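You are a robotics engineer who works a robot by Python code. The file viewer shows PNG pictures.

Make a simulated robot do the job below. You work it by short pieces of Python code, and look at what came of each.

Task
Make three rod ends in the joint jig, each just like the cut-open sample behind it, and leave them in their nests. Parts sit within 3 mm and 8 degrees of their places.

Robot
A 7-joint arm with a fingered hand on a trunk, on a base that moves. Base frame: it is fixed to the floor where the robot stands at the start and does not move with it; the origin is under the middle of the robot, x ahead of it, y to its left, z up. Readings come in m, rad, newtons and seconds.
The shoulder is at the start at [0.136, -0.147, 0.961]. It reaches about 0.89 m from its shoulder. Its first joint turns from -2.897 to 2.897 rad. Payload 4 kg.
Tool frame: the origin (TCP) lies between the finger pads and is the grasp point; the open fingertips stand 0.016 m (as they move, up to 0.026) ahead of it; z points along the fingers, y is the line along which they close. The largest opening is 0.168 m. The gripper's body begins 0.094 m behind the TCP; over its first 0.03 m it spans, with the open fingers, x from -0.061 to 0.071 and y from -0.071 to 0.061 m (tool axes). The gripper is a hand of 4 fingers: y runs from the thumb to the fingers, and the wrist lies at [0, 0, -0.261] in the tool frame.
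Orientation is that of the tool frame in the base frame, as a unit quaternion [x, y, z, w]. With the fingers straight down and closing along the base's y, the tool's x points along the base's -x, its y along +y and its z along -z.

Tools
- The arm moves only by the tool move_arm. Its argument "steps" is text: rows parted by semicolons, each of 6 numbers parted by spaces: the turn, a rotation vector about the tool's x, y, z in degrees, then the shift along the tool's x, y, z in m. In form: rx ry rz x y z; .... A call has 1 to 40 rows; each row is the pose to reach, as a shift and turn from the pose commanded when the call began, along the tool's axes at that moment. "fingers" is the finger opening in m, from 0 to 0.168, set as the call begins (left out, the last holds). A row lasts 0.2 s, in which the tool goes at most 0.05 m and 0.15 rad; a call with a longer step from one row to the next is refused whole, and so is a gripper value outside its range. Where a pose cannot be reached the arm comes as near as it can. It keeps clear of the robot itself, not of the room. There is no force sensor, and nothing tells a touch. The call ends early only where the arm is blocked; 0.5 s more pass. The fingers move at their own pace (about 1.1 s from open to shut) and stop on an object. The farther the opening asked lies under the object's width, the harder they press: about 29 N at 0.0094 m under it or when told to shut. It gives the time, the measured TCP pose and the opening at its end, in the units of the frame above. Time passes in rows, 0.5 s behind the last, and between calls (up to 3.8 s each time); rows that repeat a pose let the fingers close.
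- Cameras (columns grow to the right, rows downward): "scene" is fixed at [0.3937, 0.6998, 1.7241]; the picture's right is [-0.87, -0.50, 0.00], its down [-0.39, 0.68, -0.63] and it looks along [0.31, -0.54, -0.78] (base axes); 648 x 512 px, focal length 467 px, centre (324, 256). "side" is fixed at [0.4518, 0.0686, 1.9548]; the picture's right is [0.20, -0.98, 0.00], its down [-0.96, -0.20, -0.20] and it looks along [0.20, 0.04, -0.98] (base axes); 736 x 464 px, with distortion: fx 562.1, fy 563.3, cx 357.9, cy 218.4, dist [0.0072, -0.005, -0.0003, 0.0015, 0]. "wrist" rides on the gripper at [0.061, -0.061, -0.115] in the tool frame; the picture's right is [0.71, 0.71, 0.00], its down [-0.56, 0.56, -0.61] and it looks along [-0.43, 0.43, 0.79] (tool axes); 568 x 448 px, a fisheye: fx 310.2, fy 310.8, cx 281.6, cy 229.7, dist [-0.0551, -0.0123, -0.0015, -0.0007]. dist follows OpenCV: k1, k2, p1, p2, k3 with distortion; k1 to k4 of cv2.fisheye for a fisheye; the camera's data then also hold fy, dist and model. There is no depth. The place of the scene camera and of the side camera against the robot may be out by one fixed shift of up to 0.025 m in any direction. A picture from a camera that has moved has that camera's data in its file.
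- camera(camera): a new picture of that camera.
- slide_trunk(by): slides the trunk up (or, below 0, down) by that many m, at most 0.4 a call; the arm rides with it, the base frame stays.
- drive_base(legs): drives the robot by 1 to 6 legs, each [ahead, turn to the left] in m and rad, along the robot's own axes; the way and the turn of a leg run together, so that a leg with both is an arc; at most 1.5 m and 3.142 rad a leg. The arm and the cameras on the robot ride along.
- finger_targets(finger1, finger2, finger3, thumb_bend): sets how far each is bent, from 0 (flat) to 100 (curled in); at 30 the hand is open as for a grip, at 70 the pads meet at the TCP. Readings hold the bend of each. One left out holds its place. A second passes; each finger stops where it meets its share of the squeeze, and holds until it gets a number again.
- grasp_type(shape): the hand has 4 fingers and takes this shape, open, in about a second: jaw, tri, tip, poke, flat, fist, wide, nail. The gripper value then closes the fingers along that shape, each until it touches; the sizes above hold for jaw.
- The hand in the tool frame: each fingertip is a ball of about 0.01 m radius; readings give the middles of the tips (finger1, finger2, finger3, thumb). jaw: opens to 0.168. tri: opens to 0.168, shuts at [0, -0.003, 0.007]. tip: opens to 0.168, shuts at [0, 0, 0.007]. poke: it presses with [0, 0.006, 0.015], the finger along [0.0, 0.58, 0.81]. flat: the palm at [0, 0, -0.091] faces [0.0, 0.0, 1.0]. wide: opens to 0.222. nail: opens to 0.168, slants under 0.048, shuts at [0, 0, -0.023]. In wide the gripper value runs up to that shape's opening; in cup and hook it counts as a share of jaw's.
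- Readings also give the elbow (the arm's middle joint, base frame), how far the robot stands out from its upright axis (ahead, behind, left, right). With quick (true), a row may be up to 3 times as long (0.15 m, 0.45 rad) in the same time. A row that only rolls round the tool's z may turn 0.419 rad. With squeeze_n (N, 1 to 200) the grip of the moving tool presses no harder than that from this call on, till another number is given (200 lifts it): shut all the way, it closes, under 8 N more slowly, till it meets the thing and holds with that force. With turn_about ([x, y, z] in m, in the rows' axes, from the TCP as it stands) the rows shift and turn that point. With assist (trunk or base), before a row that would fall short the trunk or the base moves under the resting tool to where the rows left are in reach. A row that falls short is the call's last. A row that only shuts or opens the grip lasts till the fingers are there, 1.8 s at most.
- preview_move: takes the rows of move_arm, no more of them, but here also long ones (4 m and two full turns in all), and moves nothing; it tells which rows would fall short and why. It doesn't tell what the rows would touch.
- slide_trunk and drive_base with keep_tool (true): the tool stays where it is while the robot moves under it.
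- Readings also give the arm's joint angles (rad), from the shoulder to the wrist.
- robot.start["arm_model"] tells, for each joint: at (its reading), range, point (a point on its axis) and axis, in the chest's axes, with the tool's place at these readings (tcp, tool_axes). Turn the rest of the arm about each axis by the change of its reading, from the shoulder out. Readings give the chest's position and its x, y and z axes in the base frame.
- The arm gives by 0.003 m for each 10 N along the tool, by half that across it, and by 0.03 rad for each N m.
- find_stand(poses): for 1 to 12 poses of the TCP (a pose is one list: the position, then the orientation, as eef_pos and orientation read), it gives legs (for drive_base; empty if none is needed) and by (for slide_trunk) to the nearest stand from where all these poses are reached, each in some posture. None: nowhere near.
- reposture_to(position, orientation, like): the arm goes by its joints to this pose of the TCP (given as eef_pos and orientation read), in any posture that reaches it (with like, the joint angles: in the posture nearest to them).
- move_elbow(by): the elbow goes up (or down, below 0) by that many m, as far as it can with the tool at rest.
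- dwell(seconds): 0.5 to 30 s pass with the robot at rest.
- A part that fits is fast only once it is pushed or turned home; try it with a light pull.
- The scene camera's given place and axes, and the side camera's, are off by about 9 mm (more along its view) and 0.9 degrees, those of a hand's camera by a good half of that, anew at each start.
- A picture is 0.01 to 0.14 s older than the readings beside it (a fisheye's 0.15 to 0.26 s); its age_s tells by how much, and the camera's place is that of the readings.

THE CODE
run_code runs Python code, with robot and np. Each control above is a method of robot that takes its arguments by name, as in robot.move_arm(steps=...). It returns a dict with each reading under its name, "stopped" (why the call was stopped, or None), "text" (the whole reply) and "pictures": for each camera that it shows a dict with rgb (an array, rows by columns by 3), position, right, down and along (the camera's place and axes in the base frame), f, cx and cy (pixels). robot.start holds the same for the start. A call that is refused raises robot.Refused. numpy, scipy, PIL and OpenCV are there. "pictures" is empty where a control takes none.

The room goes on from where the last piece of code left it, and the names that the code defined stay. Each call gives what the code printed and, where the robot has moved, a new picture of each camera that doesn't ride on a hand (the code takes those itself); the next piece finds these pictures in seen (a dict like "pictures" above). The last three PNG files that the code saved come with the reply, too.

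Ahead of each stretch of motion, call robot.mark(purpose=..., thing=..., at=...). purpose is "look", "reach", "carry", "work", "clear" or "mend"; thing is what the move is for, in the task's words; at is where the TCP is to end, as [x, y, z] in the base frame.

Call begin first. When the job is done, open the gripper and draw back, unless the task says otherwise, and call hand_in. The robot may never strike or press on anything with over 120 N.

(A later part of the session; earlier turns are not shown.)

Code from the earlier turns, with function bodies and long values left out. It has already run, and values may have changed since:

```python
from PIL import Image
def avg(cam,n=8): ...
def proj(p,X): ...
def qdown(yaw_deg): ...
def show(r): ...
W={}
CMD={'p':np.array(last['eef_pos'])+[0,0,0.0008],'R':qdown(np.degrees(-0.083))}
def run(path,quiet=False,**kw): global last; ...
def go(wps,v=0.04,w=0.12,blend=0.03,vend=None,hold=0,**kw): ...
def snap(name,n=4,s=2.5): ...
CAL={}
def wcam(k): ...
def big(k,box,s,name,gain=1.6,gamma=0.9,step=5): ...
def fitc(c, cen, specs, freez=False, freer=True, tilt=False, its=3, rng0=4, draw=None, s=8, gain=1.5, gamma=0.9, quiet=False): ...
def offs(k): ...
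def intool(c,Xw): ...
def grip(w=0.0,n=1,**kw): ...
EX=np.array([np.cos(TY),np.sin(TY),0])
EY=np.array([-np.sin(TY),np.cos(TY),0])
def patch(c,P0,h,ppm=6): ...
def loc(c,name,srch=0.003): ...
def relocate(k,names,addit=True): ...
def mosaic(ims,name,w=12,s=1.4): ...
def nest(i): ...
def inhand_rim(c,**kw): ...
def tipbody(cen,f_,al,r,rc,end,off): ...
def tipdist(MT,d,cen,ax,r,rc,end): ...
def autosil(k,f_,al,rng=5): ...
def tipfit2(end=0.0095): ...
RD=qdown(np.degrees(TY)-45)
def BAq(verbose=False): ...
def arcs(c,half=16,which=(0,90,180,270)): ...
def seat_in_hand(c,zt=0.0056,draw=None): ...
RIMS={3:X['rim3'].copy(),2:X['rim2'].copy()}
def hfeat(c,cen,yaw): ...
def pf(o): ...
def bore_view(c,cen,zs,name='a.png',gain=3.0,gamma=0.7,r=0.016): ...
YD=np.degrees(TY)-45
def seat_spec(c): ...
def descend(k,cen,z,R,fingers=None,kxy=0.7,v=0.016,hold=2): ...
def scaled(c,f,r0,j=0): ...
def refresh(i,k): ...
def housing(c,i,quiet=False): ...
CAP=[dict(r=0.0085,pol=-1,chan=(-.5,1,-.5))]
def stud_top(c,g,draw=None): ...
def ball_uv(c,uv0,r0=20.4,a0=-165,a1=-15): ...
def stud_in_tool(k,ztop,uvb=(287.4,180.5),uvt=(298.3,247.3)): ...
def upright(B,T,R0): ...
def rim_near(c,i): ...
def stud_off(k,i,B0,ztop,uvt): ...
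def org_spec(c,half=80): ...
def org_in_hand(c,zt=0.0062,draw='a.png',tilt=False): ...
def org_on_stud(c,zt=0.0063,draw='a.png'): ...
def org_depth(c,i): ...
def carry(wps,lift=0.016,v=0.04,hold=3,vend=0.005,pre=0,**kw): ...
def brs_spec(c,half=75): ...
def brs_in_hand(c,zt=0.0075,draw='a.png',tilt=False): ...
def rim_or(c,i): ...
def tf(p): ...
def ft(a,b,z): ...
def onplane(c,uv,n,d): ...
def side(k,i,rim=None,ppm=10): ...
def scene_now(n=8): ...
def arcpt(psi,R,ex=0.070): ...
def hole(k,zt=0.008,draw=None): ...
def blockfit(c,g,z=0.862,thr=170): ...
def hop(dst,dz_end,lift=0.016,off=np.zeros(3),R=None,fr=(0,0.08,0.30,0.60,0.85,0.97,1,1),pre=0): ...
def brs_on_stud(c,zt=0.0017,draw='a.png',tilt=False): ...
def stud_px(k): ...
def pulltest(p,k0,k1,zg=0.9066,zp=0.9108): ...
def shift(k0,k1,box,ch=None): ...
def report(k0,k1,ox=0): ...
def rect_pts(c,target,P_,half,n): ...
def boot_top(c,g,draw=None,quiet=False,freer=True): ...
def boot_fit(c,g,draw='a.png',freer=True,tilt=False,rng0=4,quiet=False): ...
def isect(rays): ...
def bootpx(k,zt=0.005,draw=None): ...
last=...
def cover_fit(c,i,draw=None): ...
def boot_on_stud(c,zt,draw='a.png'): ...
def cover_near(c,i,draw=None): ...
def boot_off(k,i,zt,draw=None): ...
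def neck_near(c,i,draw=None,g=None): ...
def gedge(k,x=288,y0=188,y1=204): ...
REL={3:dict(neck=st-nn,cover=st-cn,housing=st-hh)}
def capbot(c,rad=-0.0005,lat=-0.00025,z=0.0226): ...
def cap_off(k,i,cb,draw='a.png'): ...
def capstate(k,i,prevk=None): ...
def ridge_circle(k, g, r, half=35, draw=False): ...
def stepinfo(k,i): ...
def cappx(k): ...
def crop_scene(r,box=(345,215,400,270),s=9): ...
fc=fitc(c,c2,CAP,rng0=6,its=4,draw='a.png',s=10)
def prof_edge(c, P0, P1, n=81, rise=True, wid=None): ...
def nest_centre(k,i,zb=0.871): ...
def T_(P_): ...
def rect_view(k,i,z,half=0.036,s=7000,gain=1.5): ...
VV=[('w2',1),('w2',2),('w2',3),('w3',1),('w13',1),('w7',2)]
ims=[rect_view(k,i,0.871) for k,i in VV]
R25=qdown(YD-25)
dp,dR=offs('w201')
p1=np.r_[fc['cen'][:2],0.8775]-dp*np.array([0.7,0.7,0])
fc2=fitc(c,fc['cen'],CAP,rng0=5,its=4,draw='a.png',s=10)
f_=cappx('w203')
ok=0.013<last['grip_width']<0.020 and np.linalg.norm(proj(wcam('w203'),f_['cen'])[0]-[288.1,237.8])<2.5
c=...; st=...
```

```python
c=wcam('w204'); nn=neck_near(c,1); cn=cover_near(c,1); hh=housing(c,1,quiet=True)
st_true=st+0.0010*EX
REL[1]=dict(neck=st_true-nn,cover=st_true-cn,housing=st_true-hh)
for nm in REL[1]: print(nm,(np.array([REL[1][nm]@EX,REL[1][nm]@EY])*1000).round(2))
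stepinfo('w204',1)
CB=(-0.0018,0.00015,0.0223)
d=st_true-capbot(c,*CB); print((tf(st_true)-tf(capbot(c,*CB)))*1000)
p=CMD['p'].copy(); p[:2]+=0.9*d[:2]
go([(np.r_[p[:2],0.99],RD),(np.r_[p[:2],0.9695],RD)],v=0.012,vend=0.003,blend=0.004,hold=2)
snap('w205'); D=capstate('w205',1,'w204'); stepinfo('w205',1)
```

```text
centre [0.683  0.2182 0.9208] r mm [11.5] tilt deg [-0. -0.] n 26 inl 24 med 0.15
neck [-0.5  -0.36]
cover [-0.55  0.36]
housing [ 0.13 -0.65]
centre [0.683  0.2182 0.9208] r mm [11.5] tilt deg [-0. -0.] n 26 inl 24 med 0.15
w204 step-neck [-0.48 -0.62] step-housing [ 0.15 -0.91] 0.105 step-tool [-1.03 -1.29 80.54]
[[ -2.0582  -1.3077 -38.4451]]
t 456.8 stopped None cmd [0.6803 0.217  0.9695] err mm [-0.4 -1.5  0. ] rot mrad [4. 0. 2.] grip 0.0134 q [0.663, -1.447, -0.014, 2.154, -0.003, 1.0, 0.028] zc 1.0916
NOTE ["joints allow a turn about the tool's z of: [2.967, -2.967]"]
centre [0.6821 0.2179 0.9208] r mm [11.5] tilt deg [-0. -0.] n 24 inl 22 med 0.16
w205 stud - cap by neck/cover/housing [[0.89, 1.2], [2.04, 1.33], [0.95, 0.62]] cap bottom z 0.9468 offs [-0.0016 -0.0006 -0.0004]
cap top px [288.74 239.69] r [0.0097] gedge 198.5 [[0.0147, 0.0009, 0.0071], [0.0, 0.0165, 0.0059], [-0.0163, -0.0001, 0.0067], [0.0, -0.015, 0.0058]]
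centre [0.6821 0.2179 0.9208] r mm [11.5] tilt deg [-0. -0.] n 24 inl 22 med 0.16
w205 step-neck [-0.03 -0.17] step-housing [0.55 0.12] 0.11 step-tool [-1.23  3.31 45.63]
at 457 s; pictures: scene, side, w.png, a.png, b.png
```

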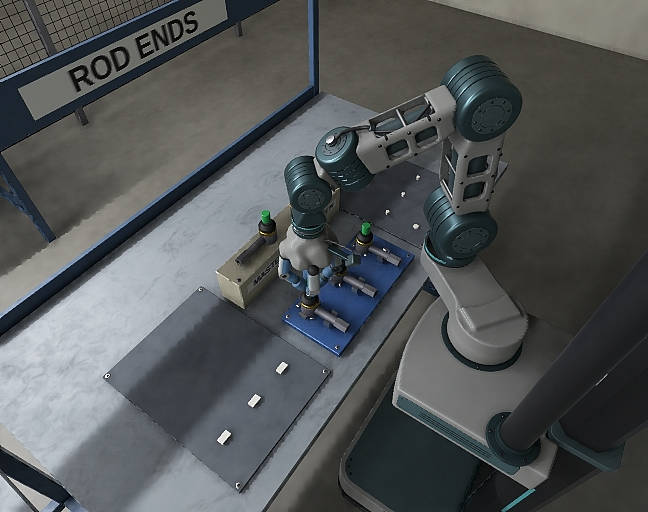

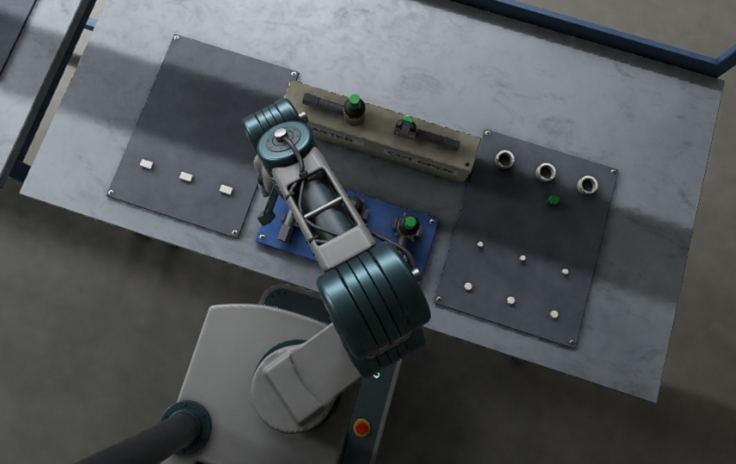

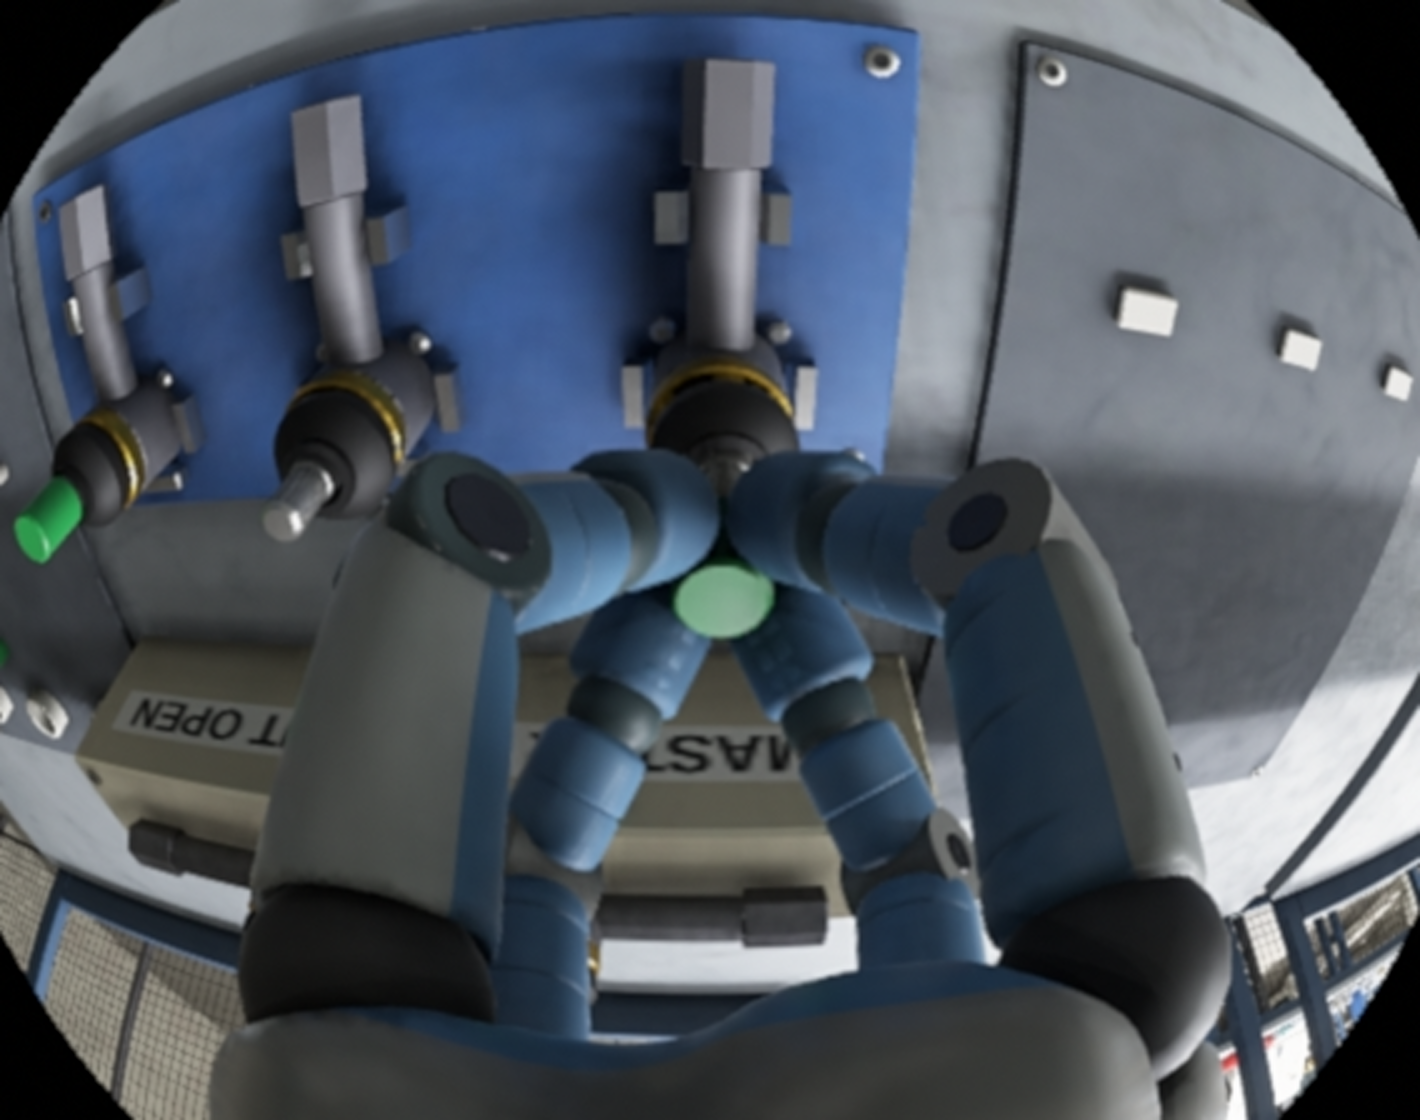

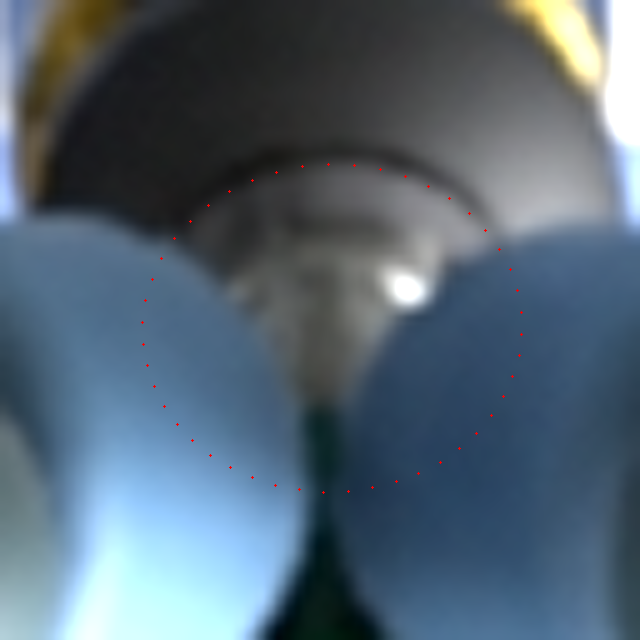

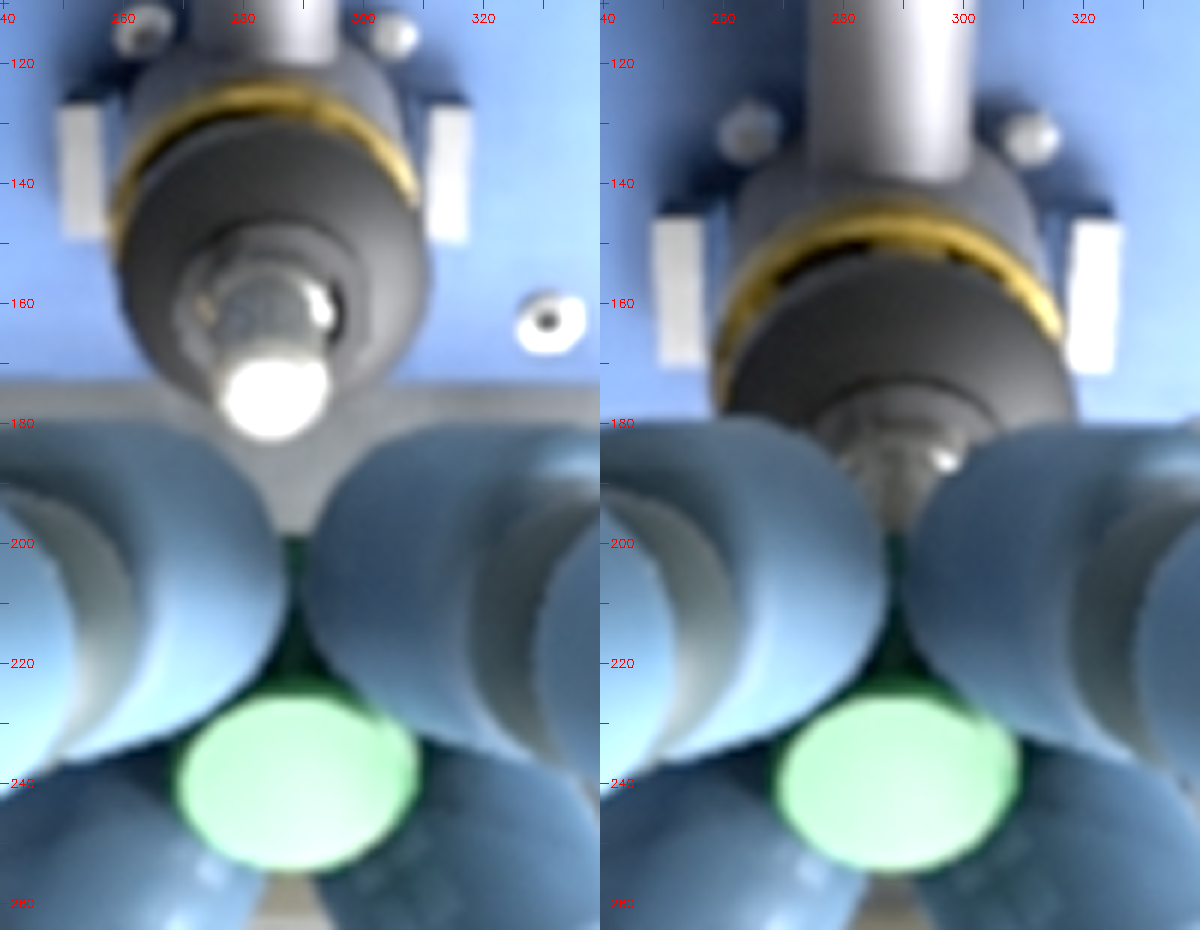

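```python
p=CMD['p'].copy(); p[:2]+=(0.0007*EX+0.0007*EY)[:2]
run([(np.r_[p[:2],z],RD) for z in(0.9685,0.9675,0.9665,0.9665,0.9665)])
snap('w206'); D=capstate('w206',1,'w205'); stepinfo('w206',1)
```

```text
t 457.9 stopped None cmd [0.6811 0.2176 0.9665] err mm [-0.5 -1.2 -0.2] rot mrad [4. 0. 2.] grip 0.0134 q [0.66, -1.443, -0.005, 2.154, -0.003, 0.993, 0.026] zc 1.0916
NOTE ["joints allow a turn about the tool's z of: [2.967, -2.967]"]
centre [0.6832 0.2174 0.9208] r mm [11.5] tilt deg [-0. -0.] n 25 inl 21 med 0.16
w206 stud - cap by neck/cover/housing [[0.14, 0.34], [1.22, 0.41], [0.08, 0.28]] cap bottom z 0.9444 offs [-0.0004 -0.0009  0.0002]
cap top px [288.78 239.55] r [0.0096] gedge 198.69 [[0.0147, 0.0009, 0.0071], [0.0, 0.0165, 0.0059], [-0.0163, -0.0001, 0.0067], [0.0, -0.015, 0.0058]]
centre [0.6832 0.2174 0.9208] r mm [11.5] tilt deg [-0. -0.] n 25 inl 21 med 0.16
w206 step-neck [-0.26 -0.49] step-housing [ 0.43 -0.72] 0.165 step-tool [-1.36  1.76 43.18]
at 458 s; pictures: scene, side, w.png, a.png, b.png
```

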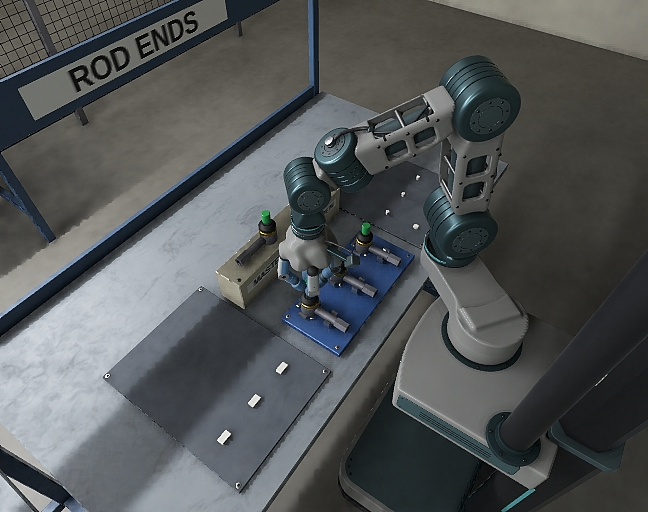

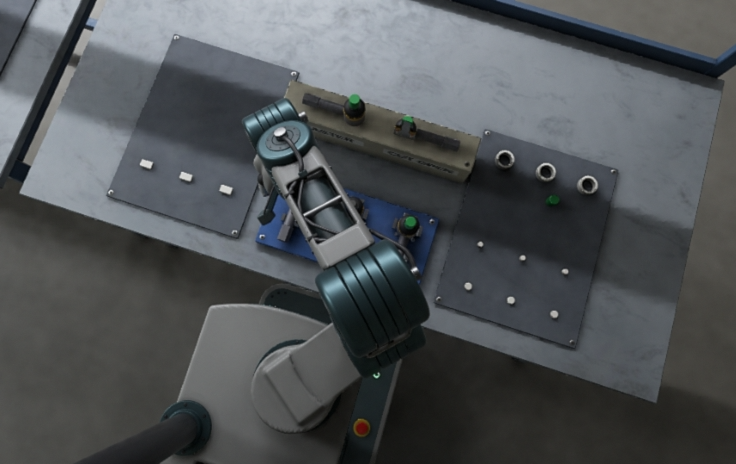

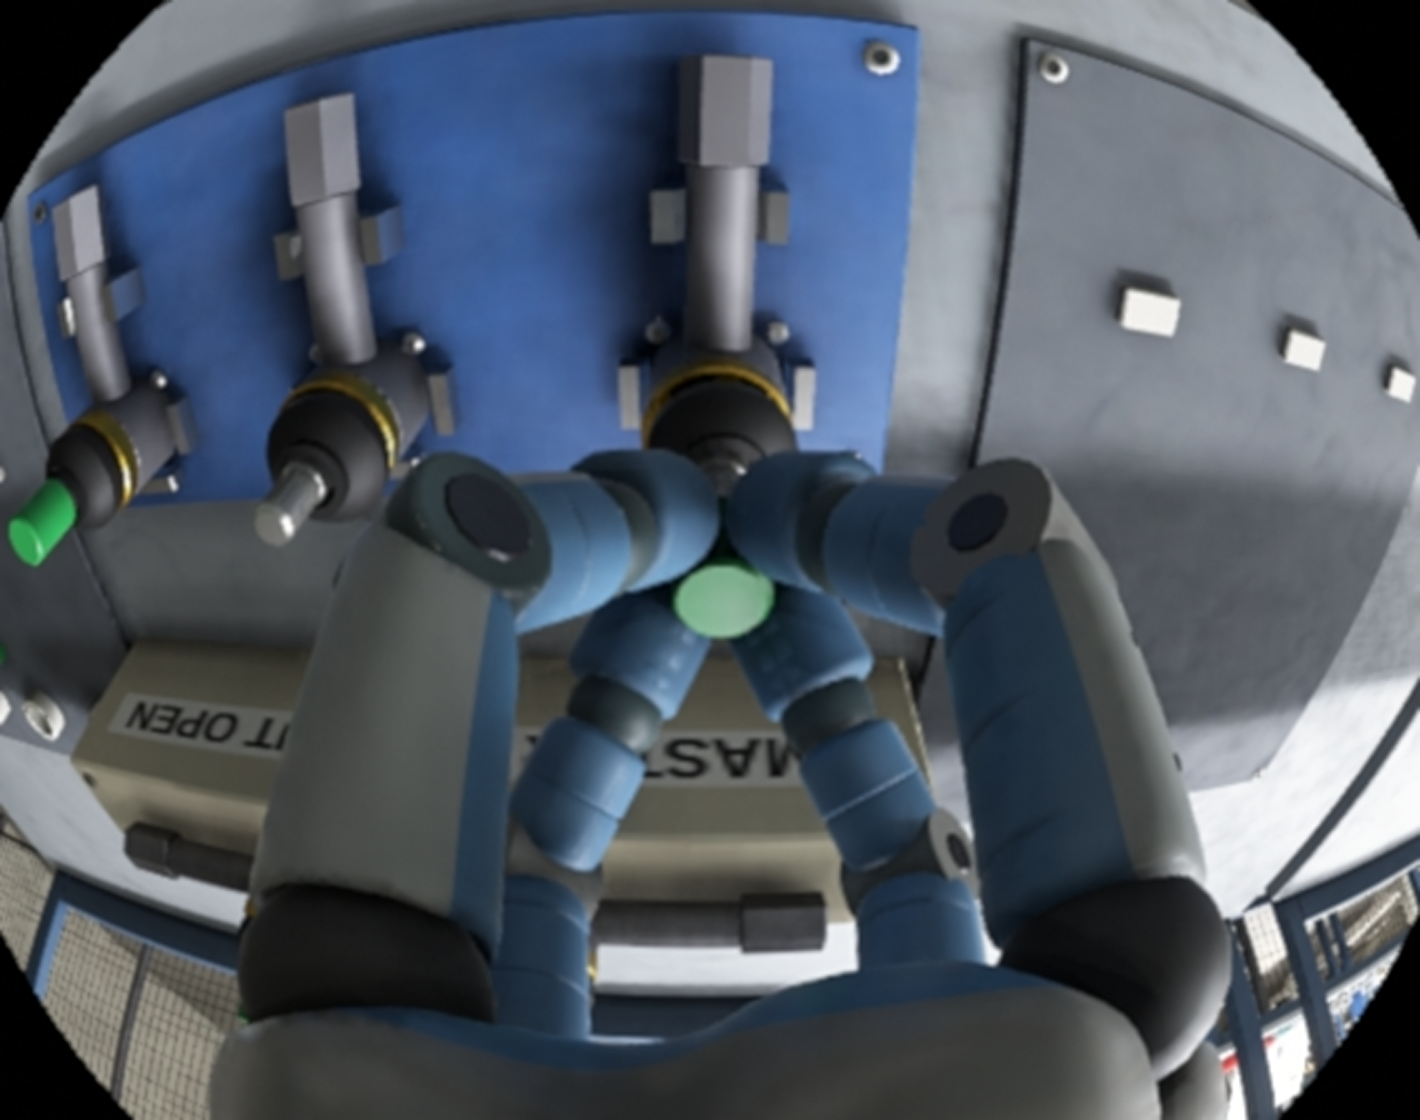

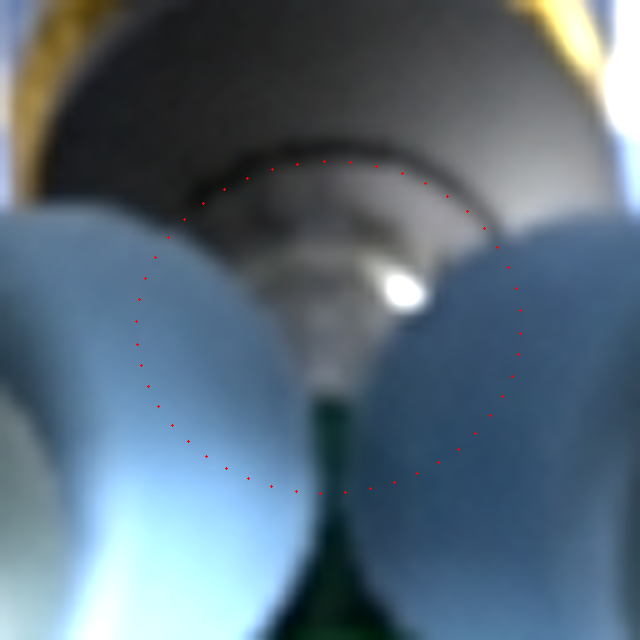

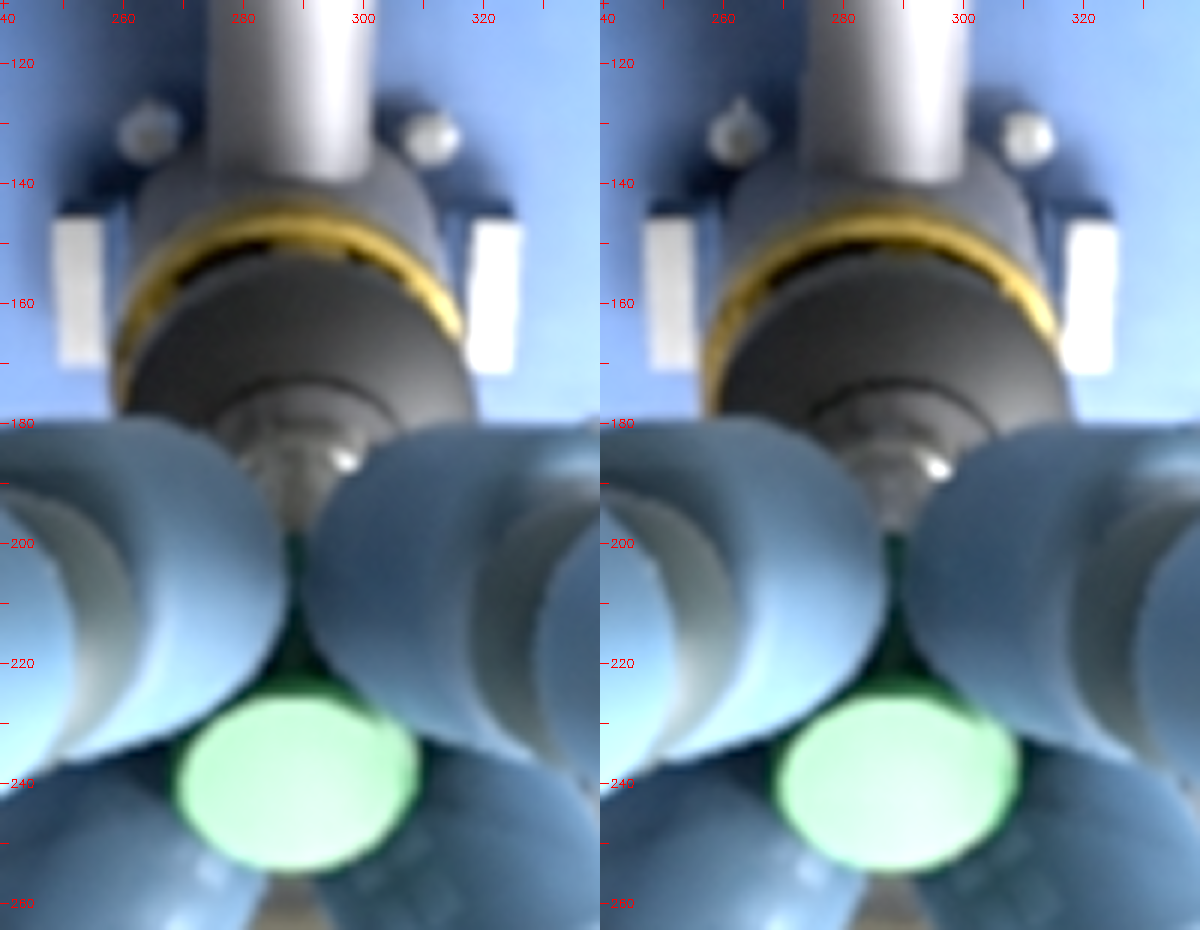

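```python
p=CMD['p'].copy(); p[:2]+=(0.0001*EX+0.0002*EY)[:2]
run([(np.r_[p[:2],z],RD) for z in(0.9653,0.9641,0.9629,0.9617,0.9605,0.9600,0.9600)])
snap('w207'); D=capstate('w207',1,'w206'); dz=offs('w207')[0][2]; print('dz',dz)
if dz<0.0012 and last['eef_pos'][2]-CMD['p'][2]<0.002:
    robot.mark(purpose='work',thing='green cap',at=[float(p[0]),float(p[1]),0.9445])
    run([(np.r_[p[:2],z],RD) for z in(0.9575,0.954,0.950,0.947,0.9445,0.9425,0.9415,0.9415)],fingers=0.0,squeeze_n=22)
    snap('w208'); cappx('w208')
    Image.fromarray(np.hstack([big(q_,(235,5,340,265),4,None,gain=1.6,gamma=0.75,step=10) for q_ in('w193','w208')])).save('b.png')
```

```text
t 459.4 stopped None cmd [0.6812 0.2178 0.96  ] err mm [-0.9 -1.2  1.3] rot mrad [4. 0. 2.] grip 0.0134 q [0.66, -1.443, 0.003, 2.162, -0.003, 0.972, 0.026] zc 1.0916
NOTE ["joints allow a turn about the tool's z of: [2.967, -2.967]"]
centre [0.6827 0.2171 0.9208] r mm [11.5] tilt deg [-0. -0.] n 17 inl 17 med 0.10
w207 stud - cap by neck/cover/housing [[-0.25, 0.11], [-1.02, 6.82], [-0.06, -0.24]] cap bottom z 0.9389 offs [-0.0006 -0.0012  0.0012]
cap top px [288.71 239.35] r [0.0097] gedge 198.36 [[0.0147, 0.0009, 0.0071], [0.0, 0.0165, 0.0059], [-0.0163, -0.0001, 0.0067], [0.0, -0.015, 0.0058]]
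dz 0.001204476559130807
at 459 s; pictures: scene, side, w.png, a.png, b.png
```

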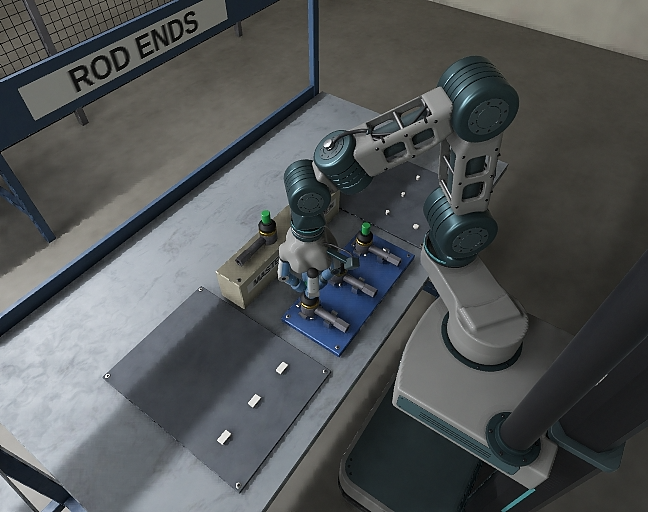

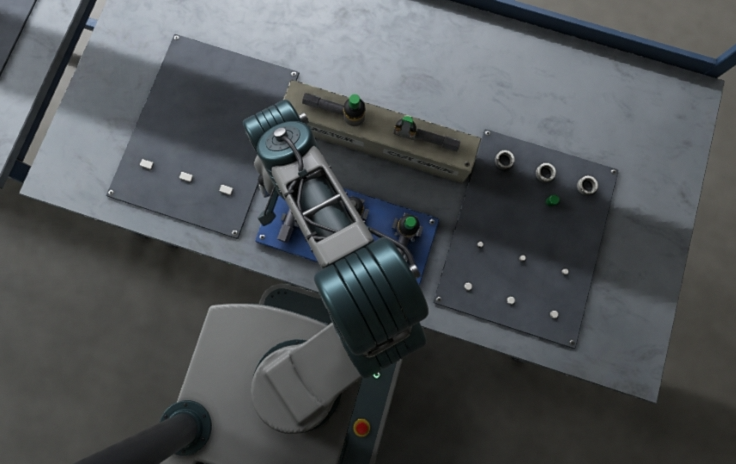

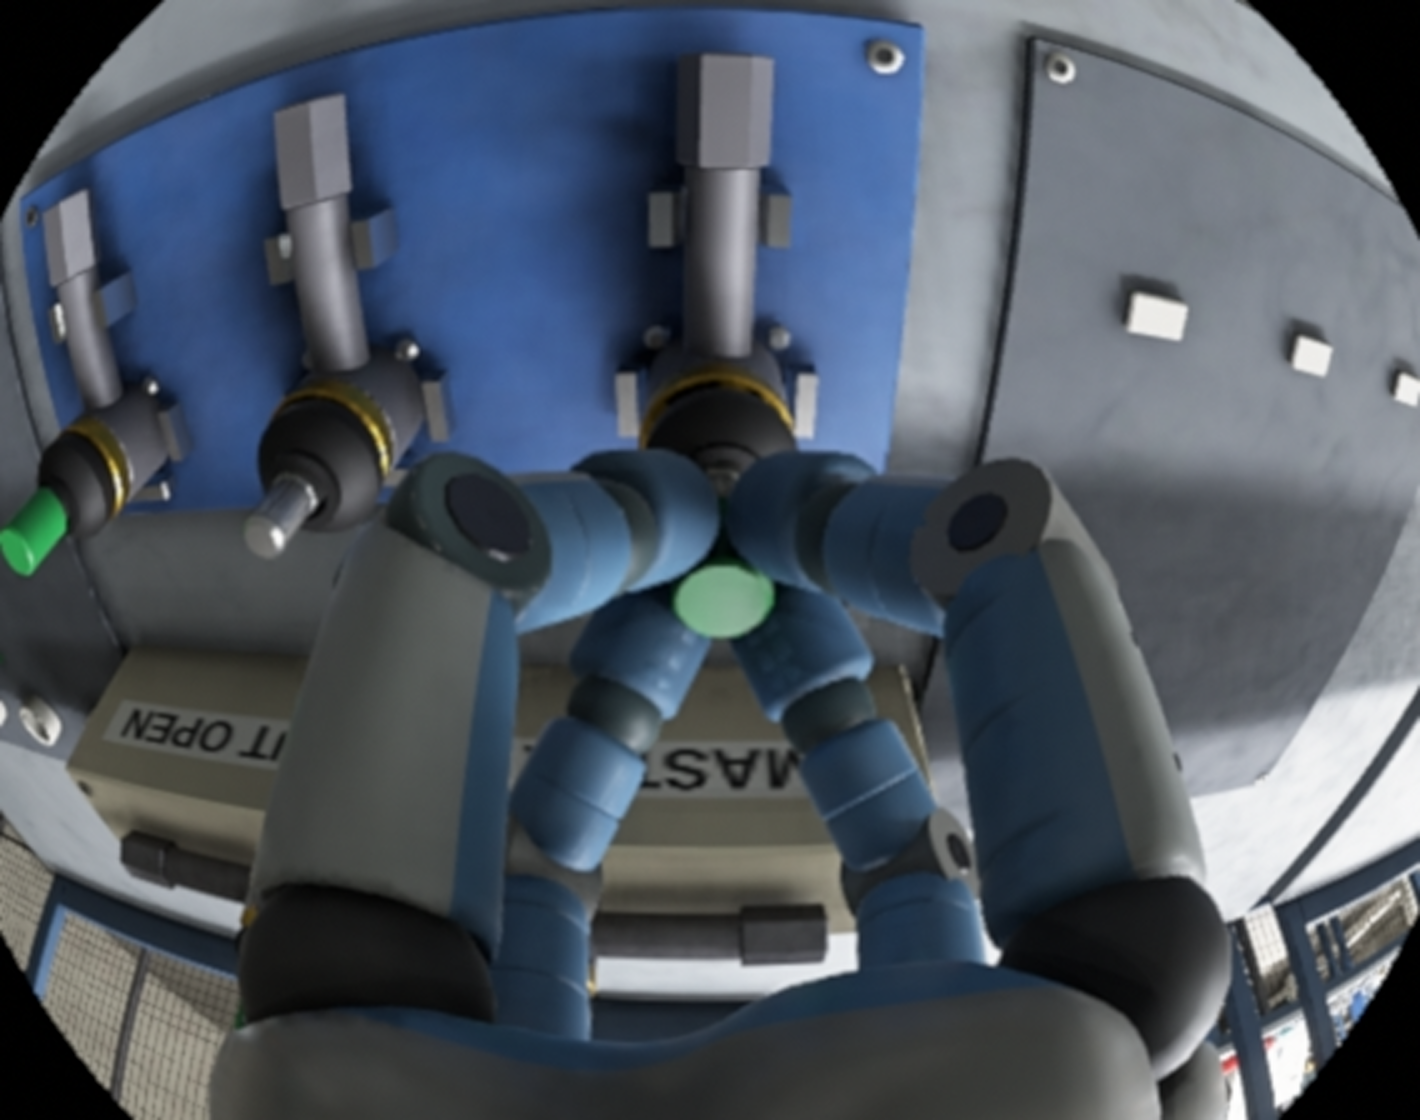

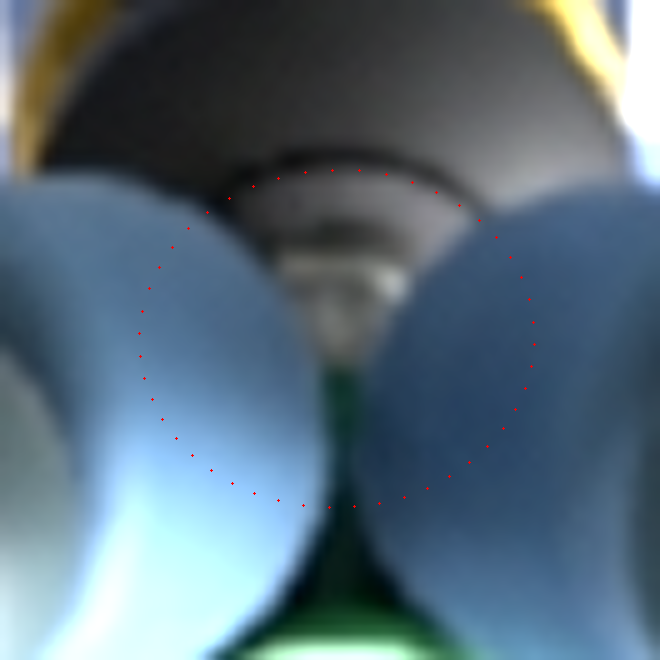

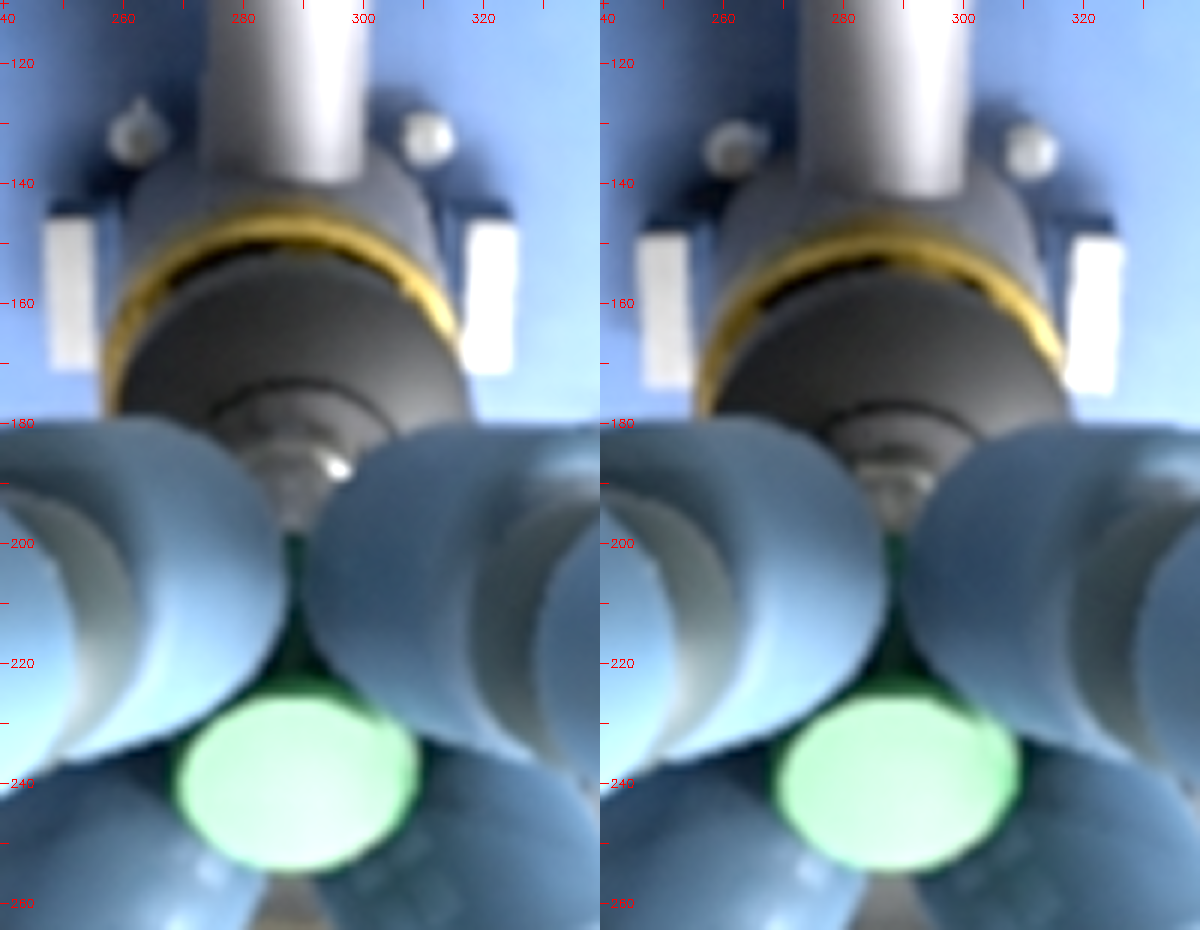

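```python
p=CMD['p'].copy()
robot.mark(purpose='work',thing='green cap',at=[float(p[0]),float(p[1]),0.9445])
run([(np.r_[p[:2],z],RD) for z in(0.957,0.953,0.949,0.9455,0.942,0.939,0.9365,0.936,0.936)],fingers=0.0,squeeze_n=22)
snap('w208'); cappx('w208'); SA=avg('scene',8)
Image.fromarray(np.hstack([big(q_,(235,5,340,265),4,None,gain=1.6,gamma=0.75,step=10) for q_ in('w194','w208')])).save('b.png')
Image.fromarray(big(SA,(275,265,345,335),10,None,gain=1.5,gamma=0.75,step=10)).save('a.png')
```

```text
t 461.4 stopped None cmd [0.6812 0.2178 0.936 ] err mm [0.1 0.3 7.7] rot mrad [ 5. -7. -0.] grip 0.0146 q [0.658, -1.445, 0.038, 2.196, -0.002, 0.901, 0.028] zc 1.0909
NOTE ["joints allow a turn about the tool's z of: [2.967, -2.967]"]
w208 tool [0.681  0.2183 0.9438] offs [-0.0002  0.0005  0.0078] cap top px [288.98 241.47] [0.0099] 0.0146
at 461 s; pictures: scene, side, w.png, b.png, a.png
```

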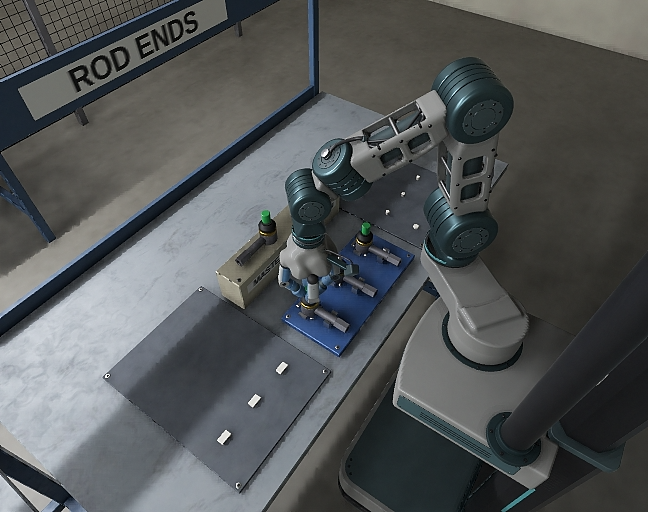

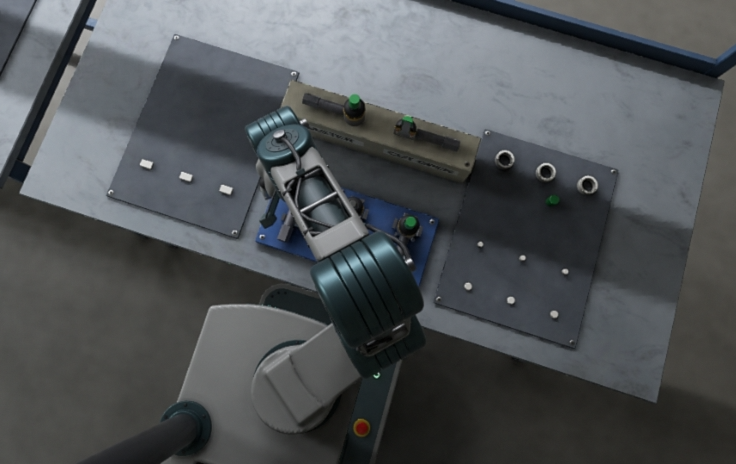

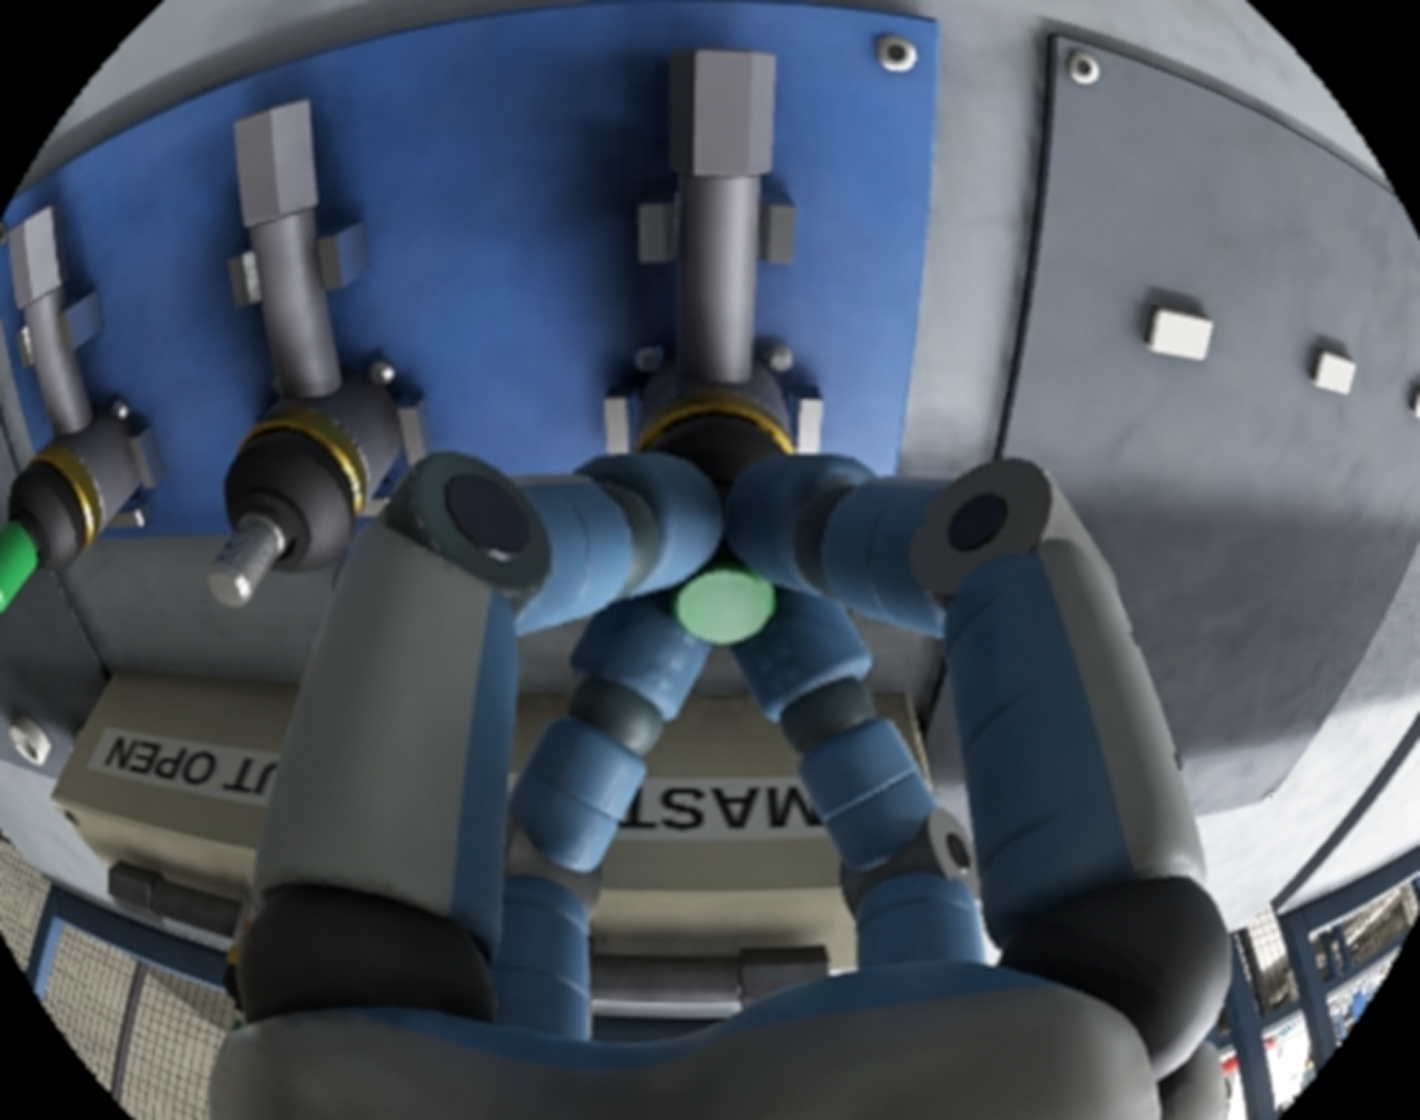

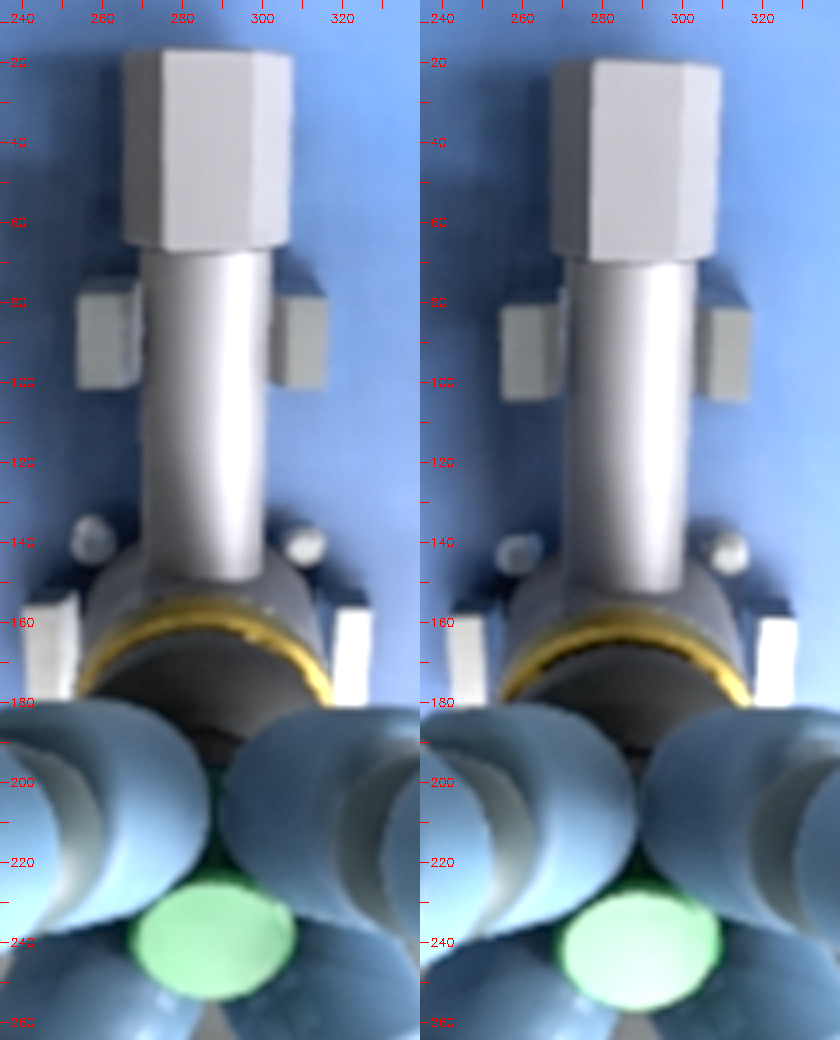

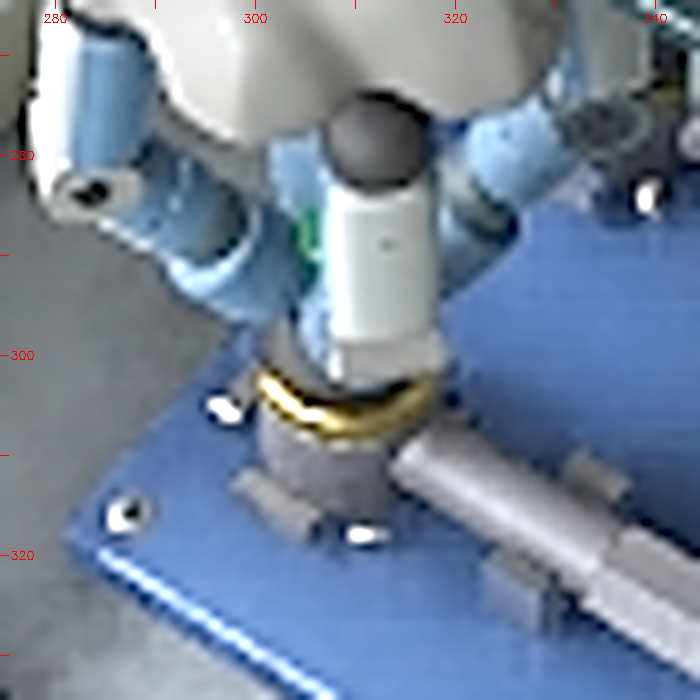

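```python
p=CMD['p'].copy(); P1=p.copy(); q=lambda a,z:(np.r_[(P1+a*EX)[:2],z],RD)
run([q(0,0.940),q(0,0.944),q(-0.0003,0.947),q(-0.0006,0.9495),q(-0.0006,0.951),q(-0.0006,0.951),q(-0.0006,0.951)])
snap('w209'); cappx('w209'); SB=avg('scene',8); W_={'SA':SA,'SB':SB}
def sshift(A,B,box):
    W['_a']=A; W['_b']=B
    try: return shift('_a','_b',box)
    finally: W.pop('_a'); W.pop('_b')
for nm,bx in dict(ring=(299,303,314,312),junction=(313,306,323,316),screw=(283,312,292,320),hexend=(340,322,353,334)).items(): print(nm,sshift(SA,SB,bx))
cs=CAL['C']['scene']; g=np.r_[RIMS[1][:2],0.897]; print('1mm up ->',proj(cs,g+[0,0,0.001])[0]-proj(cs,g)[0],'1mm EX ->',proj(cs,g+0.001*EX)[0]-proj(cs,g)[0],'1mm EY ->',proj(cs,g+0.001*EY)[0]-proj(cs,g)[0])
for nm,bx in dict(hexend=(268,14,310,28),hexin=(268,62,310,76),cradleR=(300,78,322,108),pinR=(304,136,320,150),junction=(272,146,302,156),cover=(270,156,305,170),blockL=(238,150,256,178)).items(): print(nm,shift('w208','w209',bx),end='; ')
Image.fromarray(np.hstack([big(S_,(280,280,345,335),10,None,gain=1.5,gamma=0.75,step=10) for S_ in(SA,SB)])).save('a.png')
Image.fromarray(np.hstack([big(q_,(235,5,340,265),4,None,gain=1.6,gamma=0.75,step=10) for q_ in('w208','w209')])).save('b.png')
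```

```text
t 462.9 stopped None cmd [0.6806 0.2179 0.951 ] err mm [ 0.1 -0.4 -0.2] rot mrad [ 2. -1.  2.] grip 0.0152 q [0.656, -1.442, 0.021, 2.189, -0.003, 0.93, 0.028] zc 1.0908
NOTE ["joints allow a turn about the tool's z of: [2.967, -2.967]"]
w209 tool [0.6804 0.218  0.9504] offs [-0.0002  0.0001 -0.0006] cap top px [288.83 240.06] [0.0097] 0.0152
ring (array([ 0.34, -0.42]), np.float64(0.87))
junction (array([ 0.32, -0.13]), np.float64(0.94))
screw (array([-0., -0.]), np.float64(0.99))
hexend (array([0.2 , 0.61]), np.float64(0.97))
1mm up -> [-0.0083 -0.2594] 1mm EX -> [-0.3716 -0.2235] 1mm EY -> [-0.2745  0.3134]
hexend (array([2.14, 0.59]), np.float64(0.96)); hexin (array([ 1.98, -1.2 ]), np.float64(0.9)); cradleR (array([ 0.89, -0.1 ]), np.float64(0.98)); pinR (array([ 0.44, -1.57]), np.float64(0.96)); junction (array([ 1.73, -2.38]), np.float64(0.96)); cover (array([ 0.6 , -4.46]), np.float64(0.84)); blockL (array([ 2.27, -2.16]), np.float64(0.95));
at 463 s; pictures: scene, side, w.png, a.png, b.png
```

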